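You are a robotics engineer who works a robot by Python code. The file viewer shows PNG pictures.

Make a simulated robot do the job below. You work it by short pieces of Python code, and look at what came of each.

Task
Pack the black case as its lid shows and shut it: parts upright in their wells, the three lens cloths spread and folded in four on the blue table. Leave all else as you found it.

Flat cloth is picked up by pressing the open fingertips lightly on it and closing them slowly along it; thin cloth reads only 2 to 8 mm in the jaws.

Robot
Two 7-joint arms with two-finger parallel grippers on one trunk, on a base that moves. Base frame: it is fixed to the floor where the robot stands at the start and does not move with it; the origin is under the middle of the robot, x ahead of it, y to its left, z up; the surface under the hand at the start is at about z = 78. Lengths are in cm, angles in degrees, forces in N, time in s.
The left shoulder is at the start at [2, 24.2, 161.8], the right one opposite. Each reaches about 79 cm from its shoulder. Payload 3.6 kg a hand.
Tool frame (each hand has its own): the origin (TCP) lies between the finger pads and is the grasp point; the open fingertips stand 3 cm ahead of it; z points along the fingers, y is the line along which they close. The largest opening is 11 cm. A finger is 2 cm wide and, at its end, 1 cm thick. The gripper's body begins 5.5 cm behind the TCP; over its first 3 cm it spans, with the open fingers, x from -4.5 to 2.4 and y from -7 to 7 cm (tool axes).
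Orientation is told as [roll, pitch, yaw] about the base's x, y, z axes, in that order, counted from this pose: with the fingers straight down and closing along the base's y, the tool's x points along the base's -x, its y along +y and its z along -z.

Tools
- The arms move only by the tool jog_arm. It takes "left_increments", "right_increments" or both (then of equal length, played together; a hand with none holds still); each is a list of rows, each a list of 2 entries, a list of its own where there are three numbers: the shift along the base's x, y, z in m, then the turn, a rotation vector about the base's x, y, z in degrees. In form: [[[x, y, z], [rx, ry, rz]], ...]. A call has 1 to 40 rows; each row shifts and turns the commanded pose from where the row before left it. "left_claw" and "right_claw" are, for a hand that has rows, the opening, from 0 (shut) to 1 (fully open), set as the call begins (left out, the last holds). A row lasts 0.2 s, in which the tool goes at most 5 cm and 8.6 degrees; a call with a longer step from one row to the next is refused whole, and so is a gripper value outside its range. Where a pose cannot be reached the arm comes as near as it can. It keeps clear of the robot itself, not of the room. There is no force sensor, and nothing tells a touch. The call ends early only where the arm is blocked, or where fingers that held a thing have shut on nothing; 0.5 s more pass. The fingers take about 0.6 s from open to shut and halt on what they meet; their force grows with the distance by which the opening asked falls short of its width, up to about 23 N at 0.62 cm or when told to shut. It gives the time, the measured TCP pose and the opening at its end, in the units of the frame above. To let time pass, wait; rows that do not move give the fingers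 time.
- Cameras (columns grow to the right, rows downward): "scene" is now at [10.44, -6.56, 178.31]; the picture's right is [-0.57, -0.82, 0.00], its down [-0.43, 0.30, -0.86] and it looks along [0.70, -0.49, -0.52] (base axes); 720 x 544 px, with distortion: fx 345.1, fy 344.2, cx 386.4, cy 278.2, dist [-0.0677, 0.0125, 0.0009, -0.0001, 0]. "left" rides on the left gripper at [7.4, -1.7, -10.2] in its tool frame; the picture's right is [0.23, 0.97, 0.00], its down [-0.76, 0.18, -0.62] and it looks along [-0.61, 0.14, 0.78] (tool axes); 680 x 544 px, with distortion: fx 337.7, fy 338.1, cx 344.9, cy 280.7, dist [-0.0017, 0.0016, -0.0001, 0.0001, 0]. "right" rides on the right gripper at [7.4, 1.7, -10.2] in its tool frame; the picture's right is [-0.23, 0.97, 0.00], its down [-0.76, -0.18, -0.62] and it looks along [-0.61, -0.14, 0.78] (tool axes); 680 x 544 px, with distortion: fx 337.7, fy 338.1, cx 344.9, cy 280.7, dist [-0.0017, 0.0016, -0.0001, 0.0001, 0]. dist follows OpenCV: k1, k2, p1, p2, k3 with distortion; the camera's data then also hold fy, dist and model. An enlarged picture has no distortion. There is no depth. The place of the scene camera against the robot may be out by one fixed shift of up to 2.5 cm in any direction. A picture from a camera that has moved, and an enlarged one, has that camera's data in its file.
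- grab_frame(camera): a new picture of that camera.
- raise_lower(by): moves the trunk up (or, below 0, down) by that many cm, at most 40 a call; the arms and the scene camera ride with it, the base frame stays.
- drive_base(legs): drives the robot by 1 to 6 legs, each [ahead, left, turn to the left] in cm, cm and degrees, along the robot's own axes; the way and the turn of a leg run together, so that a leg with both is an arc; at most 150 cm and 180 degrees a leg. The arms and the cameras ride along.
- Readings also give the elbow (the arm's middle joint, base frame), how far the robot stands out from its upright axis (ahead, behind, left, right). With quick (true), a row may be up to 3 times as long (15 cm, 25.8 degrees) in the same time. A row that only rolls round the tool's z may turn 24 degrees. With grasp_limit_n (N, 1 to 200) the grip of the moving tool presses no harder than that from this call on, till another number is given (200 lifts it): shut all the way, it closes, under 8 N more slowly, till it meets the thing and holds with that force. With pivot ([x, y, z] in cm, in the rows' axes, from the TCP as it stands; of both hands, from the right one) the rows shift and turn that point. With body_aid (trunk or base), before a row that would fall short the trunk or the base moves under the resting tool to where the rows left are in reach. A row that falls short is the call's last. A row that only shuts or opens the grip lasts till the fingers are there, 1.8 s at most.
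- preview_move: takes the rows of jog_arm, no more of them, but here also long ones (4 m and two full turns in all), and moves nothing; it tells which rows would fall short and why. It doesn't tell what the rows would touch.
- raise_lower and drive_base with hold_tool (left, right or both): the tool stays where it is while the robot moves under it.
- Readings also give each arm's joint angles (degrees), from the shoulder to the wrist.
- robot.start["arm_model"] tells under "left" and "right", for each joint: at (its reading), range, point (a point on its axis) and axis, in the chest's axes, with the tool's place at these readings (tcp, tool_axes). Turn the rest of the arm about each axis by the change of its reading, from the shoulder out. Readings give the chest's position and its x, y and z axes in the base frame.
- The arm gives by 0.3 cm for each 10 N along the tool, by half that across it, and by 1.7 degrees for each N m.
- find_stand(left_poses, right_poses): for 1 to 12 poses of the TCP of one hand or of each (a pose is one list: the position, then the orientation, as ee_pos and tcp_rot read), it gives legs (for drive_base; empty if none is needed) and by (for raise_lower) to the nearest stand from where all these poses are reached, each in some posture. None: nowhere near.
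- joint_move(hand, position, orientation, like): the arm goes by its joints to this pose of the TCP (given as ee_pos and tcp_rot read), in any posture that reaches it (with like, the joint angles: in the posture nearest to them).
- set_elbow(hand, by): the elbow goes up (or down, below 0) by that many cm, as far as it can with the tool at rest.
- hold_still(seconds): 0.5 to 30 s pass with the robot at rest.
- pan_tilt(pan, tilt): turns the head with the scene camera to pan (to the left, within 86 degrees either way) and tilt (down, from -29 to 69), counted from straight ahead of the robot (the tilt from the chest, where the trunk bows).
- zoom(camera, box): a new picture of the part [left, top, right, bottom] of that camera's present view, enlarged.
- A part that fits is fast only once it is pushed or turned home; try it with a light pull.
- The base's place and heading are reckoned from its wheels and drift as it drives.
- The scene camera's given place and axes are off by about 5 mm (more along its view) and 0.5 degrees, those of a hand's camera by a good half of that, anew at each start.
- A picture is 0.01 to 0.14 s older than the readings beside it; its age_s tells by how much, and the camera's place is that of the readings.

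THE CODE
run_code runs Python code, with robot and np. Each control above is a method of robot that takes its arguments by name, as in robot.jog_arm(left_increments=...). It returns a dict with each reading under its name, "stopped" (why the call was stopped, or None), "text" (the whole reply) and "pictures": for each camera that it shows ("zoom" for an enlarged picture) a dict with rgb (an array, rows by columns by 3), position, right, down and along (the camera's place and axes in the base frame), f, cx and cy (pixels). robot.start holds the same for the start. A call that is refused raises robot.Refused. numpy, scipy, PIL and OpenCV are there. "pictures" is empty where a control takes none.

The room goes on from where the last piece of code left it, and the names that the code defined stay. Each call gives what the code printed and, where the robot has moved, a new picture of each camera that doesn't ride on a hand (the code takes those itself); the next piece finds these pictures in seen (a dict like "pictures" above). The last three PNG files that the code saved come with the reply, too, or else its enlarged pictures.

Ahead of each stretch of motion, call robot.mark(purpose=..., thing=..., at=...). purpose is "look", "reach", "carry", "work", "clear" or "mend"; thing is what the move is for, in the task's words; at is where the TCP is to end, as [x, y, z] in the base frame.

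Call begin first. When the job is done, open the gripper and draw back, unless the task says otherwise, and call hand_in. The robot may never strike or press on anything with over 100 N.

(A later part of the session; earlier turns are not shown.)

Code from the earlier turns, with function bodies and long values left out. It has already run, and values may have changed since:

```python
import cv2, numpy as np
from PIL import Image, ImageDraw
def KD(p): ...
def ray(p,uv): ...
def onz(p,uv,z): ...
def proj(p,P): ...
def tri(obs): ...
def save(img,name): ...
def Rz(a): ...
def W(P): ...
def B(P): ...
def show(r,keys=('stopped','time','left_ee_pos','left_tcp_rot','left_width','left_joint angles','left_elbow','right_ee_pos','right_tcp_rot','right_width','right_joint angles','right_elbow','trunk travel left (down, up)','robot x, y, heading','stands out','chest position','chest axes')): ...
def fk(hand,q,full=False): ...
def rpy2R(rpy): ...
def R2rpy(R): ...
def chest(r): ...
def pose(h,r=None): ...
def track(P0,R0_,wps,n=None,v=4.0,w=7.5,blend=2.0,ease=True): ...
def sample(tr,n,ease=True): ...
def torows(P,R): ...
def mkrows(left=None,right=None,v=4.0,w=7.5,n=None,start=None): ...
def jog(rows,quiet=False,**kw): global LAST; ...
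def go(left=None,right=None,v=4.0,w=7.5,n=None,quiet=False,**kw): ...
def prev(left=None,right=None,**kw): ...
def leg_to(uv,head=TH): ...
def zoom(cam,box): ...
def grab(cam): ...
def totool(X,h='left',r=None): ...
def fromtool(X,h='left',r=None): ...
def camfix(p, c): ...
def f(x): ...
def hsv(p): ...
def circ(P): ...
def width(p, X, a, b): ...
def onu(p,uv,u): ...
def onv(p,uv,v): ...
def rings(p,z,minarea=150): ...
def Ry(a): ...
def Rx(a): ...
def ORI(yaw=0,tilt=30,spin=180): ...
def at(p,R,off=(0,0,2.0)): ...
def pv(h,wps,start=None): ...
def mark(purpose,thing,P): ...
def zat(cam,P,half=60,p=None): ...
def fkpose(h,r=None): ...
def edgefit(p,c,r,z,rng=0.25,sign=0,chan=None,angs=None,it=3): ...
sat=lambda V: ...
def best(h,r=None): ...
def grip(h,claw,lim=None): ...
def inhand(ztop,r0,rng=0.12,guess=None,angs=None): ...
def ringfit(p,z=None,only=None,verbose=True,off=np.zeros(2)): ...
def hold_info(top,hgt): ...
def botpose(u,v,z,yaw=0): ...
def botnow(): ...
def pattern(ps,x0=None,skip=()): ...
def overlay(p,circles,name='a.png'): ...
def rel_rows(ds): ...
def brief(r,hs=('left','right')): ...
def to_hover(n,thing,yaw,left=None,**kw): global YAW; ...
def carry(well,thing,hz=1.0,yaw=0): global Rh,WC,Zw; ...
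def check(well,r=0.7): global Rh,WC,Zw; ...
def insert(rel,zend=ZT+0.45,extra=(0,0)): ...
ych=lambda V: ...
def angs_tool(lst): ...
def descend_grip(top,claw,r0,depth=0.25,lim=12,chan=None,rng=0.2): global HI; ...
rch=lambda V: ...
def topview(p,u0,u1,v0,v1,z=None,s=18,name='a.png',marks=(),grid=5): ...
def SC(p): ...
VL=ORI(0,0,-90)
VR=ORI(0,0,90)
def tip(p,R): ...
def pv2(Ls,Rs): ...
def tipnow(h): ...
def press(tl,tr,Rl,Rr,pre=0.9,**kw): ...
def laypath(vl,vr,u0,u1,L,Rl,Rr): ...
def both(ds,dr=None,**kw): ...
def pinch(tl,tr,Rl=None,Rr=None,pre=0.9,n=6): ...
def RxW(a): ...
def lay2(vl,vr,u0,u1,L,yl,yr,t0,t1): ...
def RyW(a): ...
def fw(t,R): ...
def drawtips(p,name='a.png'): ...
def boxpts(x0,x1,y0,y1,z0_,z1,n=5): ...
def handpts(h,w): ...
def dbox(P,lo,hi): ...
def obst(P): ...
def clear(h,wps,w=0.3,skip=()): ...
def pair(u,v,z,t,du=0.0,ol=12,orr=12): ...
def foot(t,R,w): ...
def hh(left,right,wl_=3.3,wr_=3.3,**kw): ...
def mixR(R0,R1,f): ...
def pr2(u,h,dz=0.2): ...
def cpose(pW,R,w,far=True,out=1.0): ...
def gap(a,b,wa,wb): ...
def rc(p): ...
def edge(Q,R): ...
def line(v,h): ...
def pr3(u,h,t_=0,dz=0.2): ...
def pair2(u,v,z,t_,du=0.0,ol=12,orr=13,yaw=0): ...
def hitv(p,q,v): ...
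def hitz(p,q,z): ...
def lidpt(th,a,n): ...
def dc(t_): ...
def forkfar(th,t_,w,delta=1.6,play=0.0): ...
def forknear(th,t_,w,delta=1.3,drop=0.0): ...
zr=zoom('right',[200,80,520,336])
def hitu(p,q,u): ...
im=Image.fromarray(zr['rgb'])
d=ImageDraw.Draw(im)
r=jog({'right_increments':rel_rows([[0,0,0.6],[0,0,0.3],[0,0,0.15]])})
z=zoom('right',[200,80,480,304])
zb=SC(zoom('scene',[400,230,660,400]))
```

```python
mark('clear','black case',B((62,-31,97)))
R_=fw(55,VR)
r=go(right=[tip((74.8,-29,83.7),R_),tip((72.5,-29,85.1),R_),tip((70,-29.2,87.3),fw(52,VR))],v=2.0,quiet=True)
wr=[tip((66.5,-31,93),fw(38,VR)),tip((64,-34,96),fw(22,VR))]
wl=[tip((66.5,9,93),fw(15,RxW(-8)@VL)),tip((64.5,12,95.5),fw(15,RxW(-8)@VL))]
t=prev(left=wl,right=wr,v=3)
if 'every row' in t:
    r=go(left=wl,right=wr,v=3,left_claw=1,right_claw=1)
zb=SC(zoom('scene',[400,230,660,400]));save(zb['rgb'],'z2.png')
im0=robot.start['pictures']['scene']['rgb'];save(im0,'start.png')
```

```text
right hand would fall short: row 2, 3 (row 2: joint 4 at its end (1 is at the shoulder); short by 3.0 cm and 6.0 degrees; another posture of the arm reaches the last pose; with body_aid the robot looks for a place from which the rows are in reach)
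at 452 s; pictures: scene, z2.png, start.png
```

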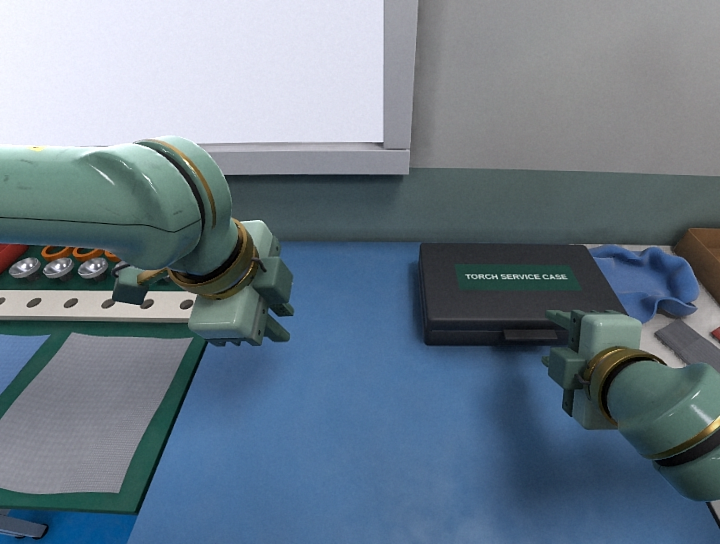

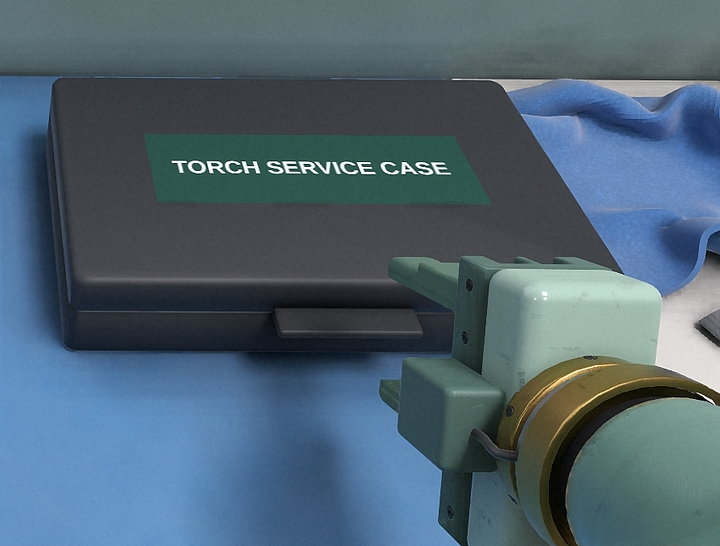

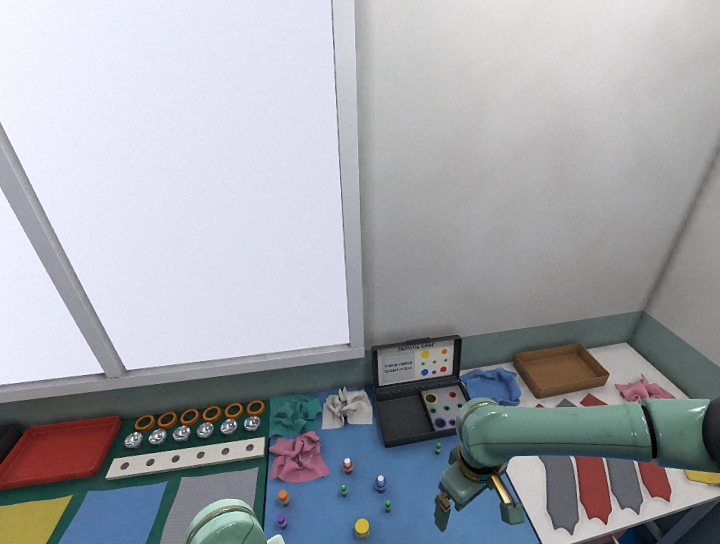

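```python
wr=[tip((69,-30,90.5),fw(35,VR)),tip((67,-31.5,94),fw(15,VR)),tip((65.5,-33,96.5),fw(3,VR))]
wl=[tip((68,7,92.5),fw(12,RxW(-8)@VL)),tip((66.5,9,94),fw(8,RxW(-8)@VL)),tip((65.5,10.5,95.5),fw(4,RxW(-8)@VL))]
t=prev(left=wl,right=wr,v=3)
if 'every row' in t:
    mark('clear','black case',wr[-1][0])
    r=go(left=wl,right=wr,v=3,left_claw=1,right_claw=1)
zb=SC(zoom('scene',[400,230,660,400]));save(zb['rgb'],'z2.png')
save(grab('right')['rgb'],'r.png')
```

```text
every row is in reach
left W [65.28 10.91 98.49] rpyW [  4.   -7.8 -90.6] w 10.97 q [ 126   53 -107  122  129  -90    3] elb [ 50.  39. 120.]
right W [ 65.31 -33.01  99.53] rpyW [-2.9 -0.2 90.3] w 11.0 q [ 130   56 -111  121  133 -100    3] elb [ 48. -57. 120.]
at 454 s; pictures: scene, z2.png, r.png
```

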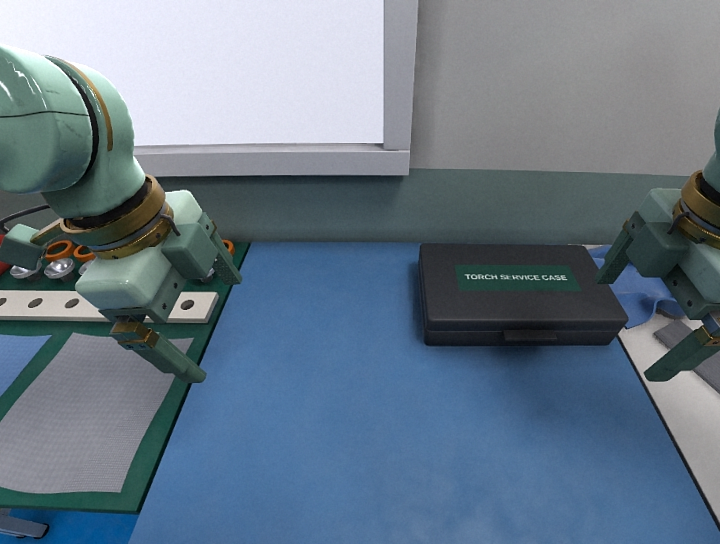

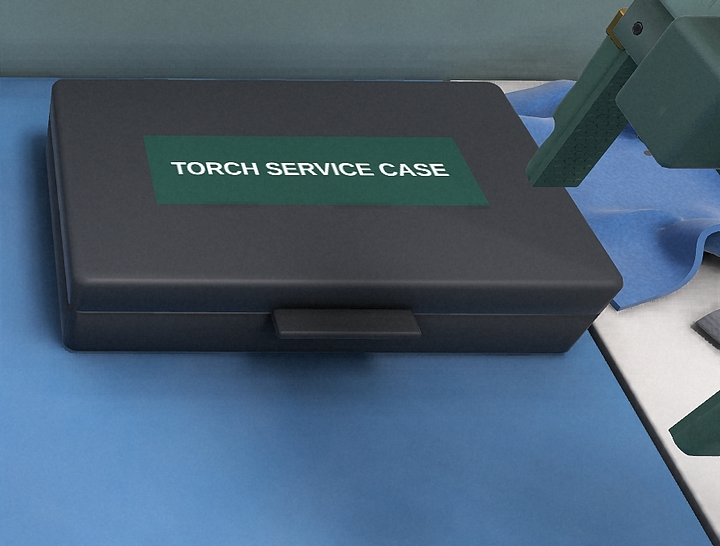

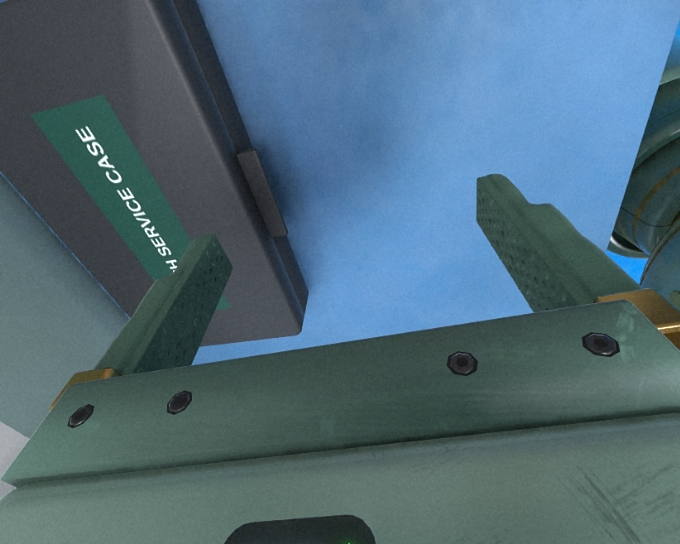

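Request:
hand_in()

```text
Handed in.
```

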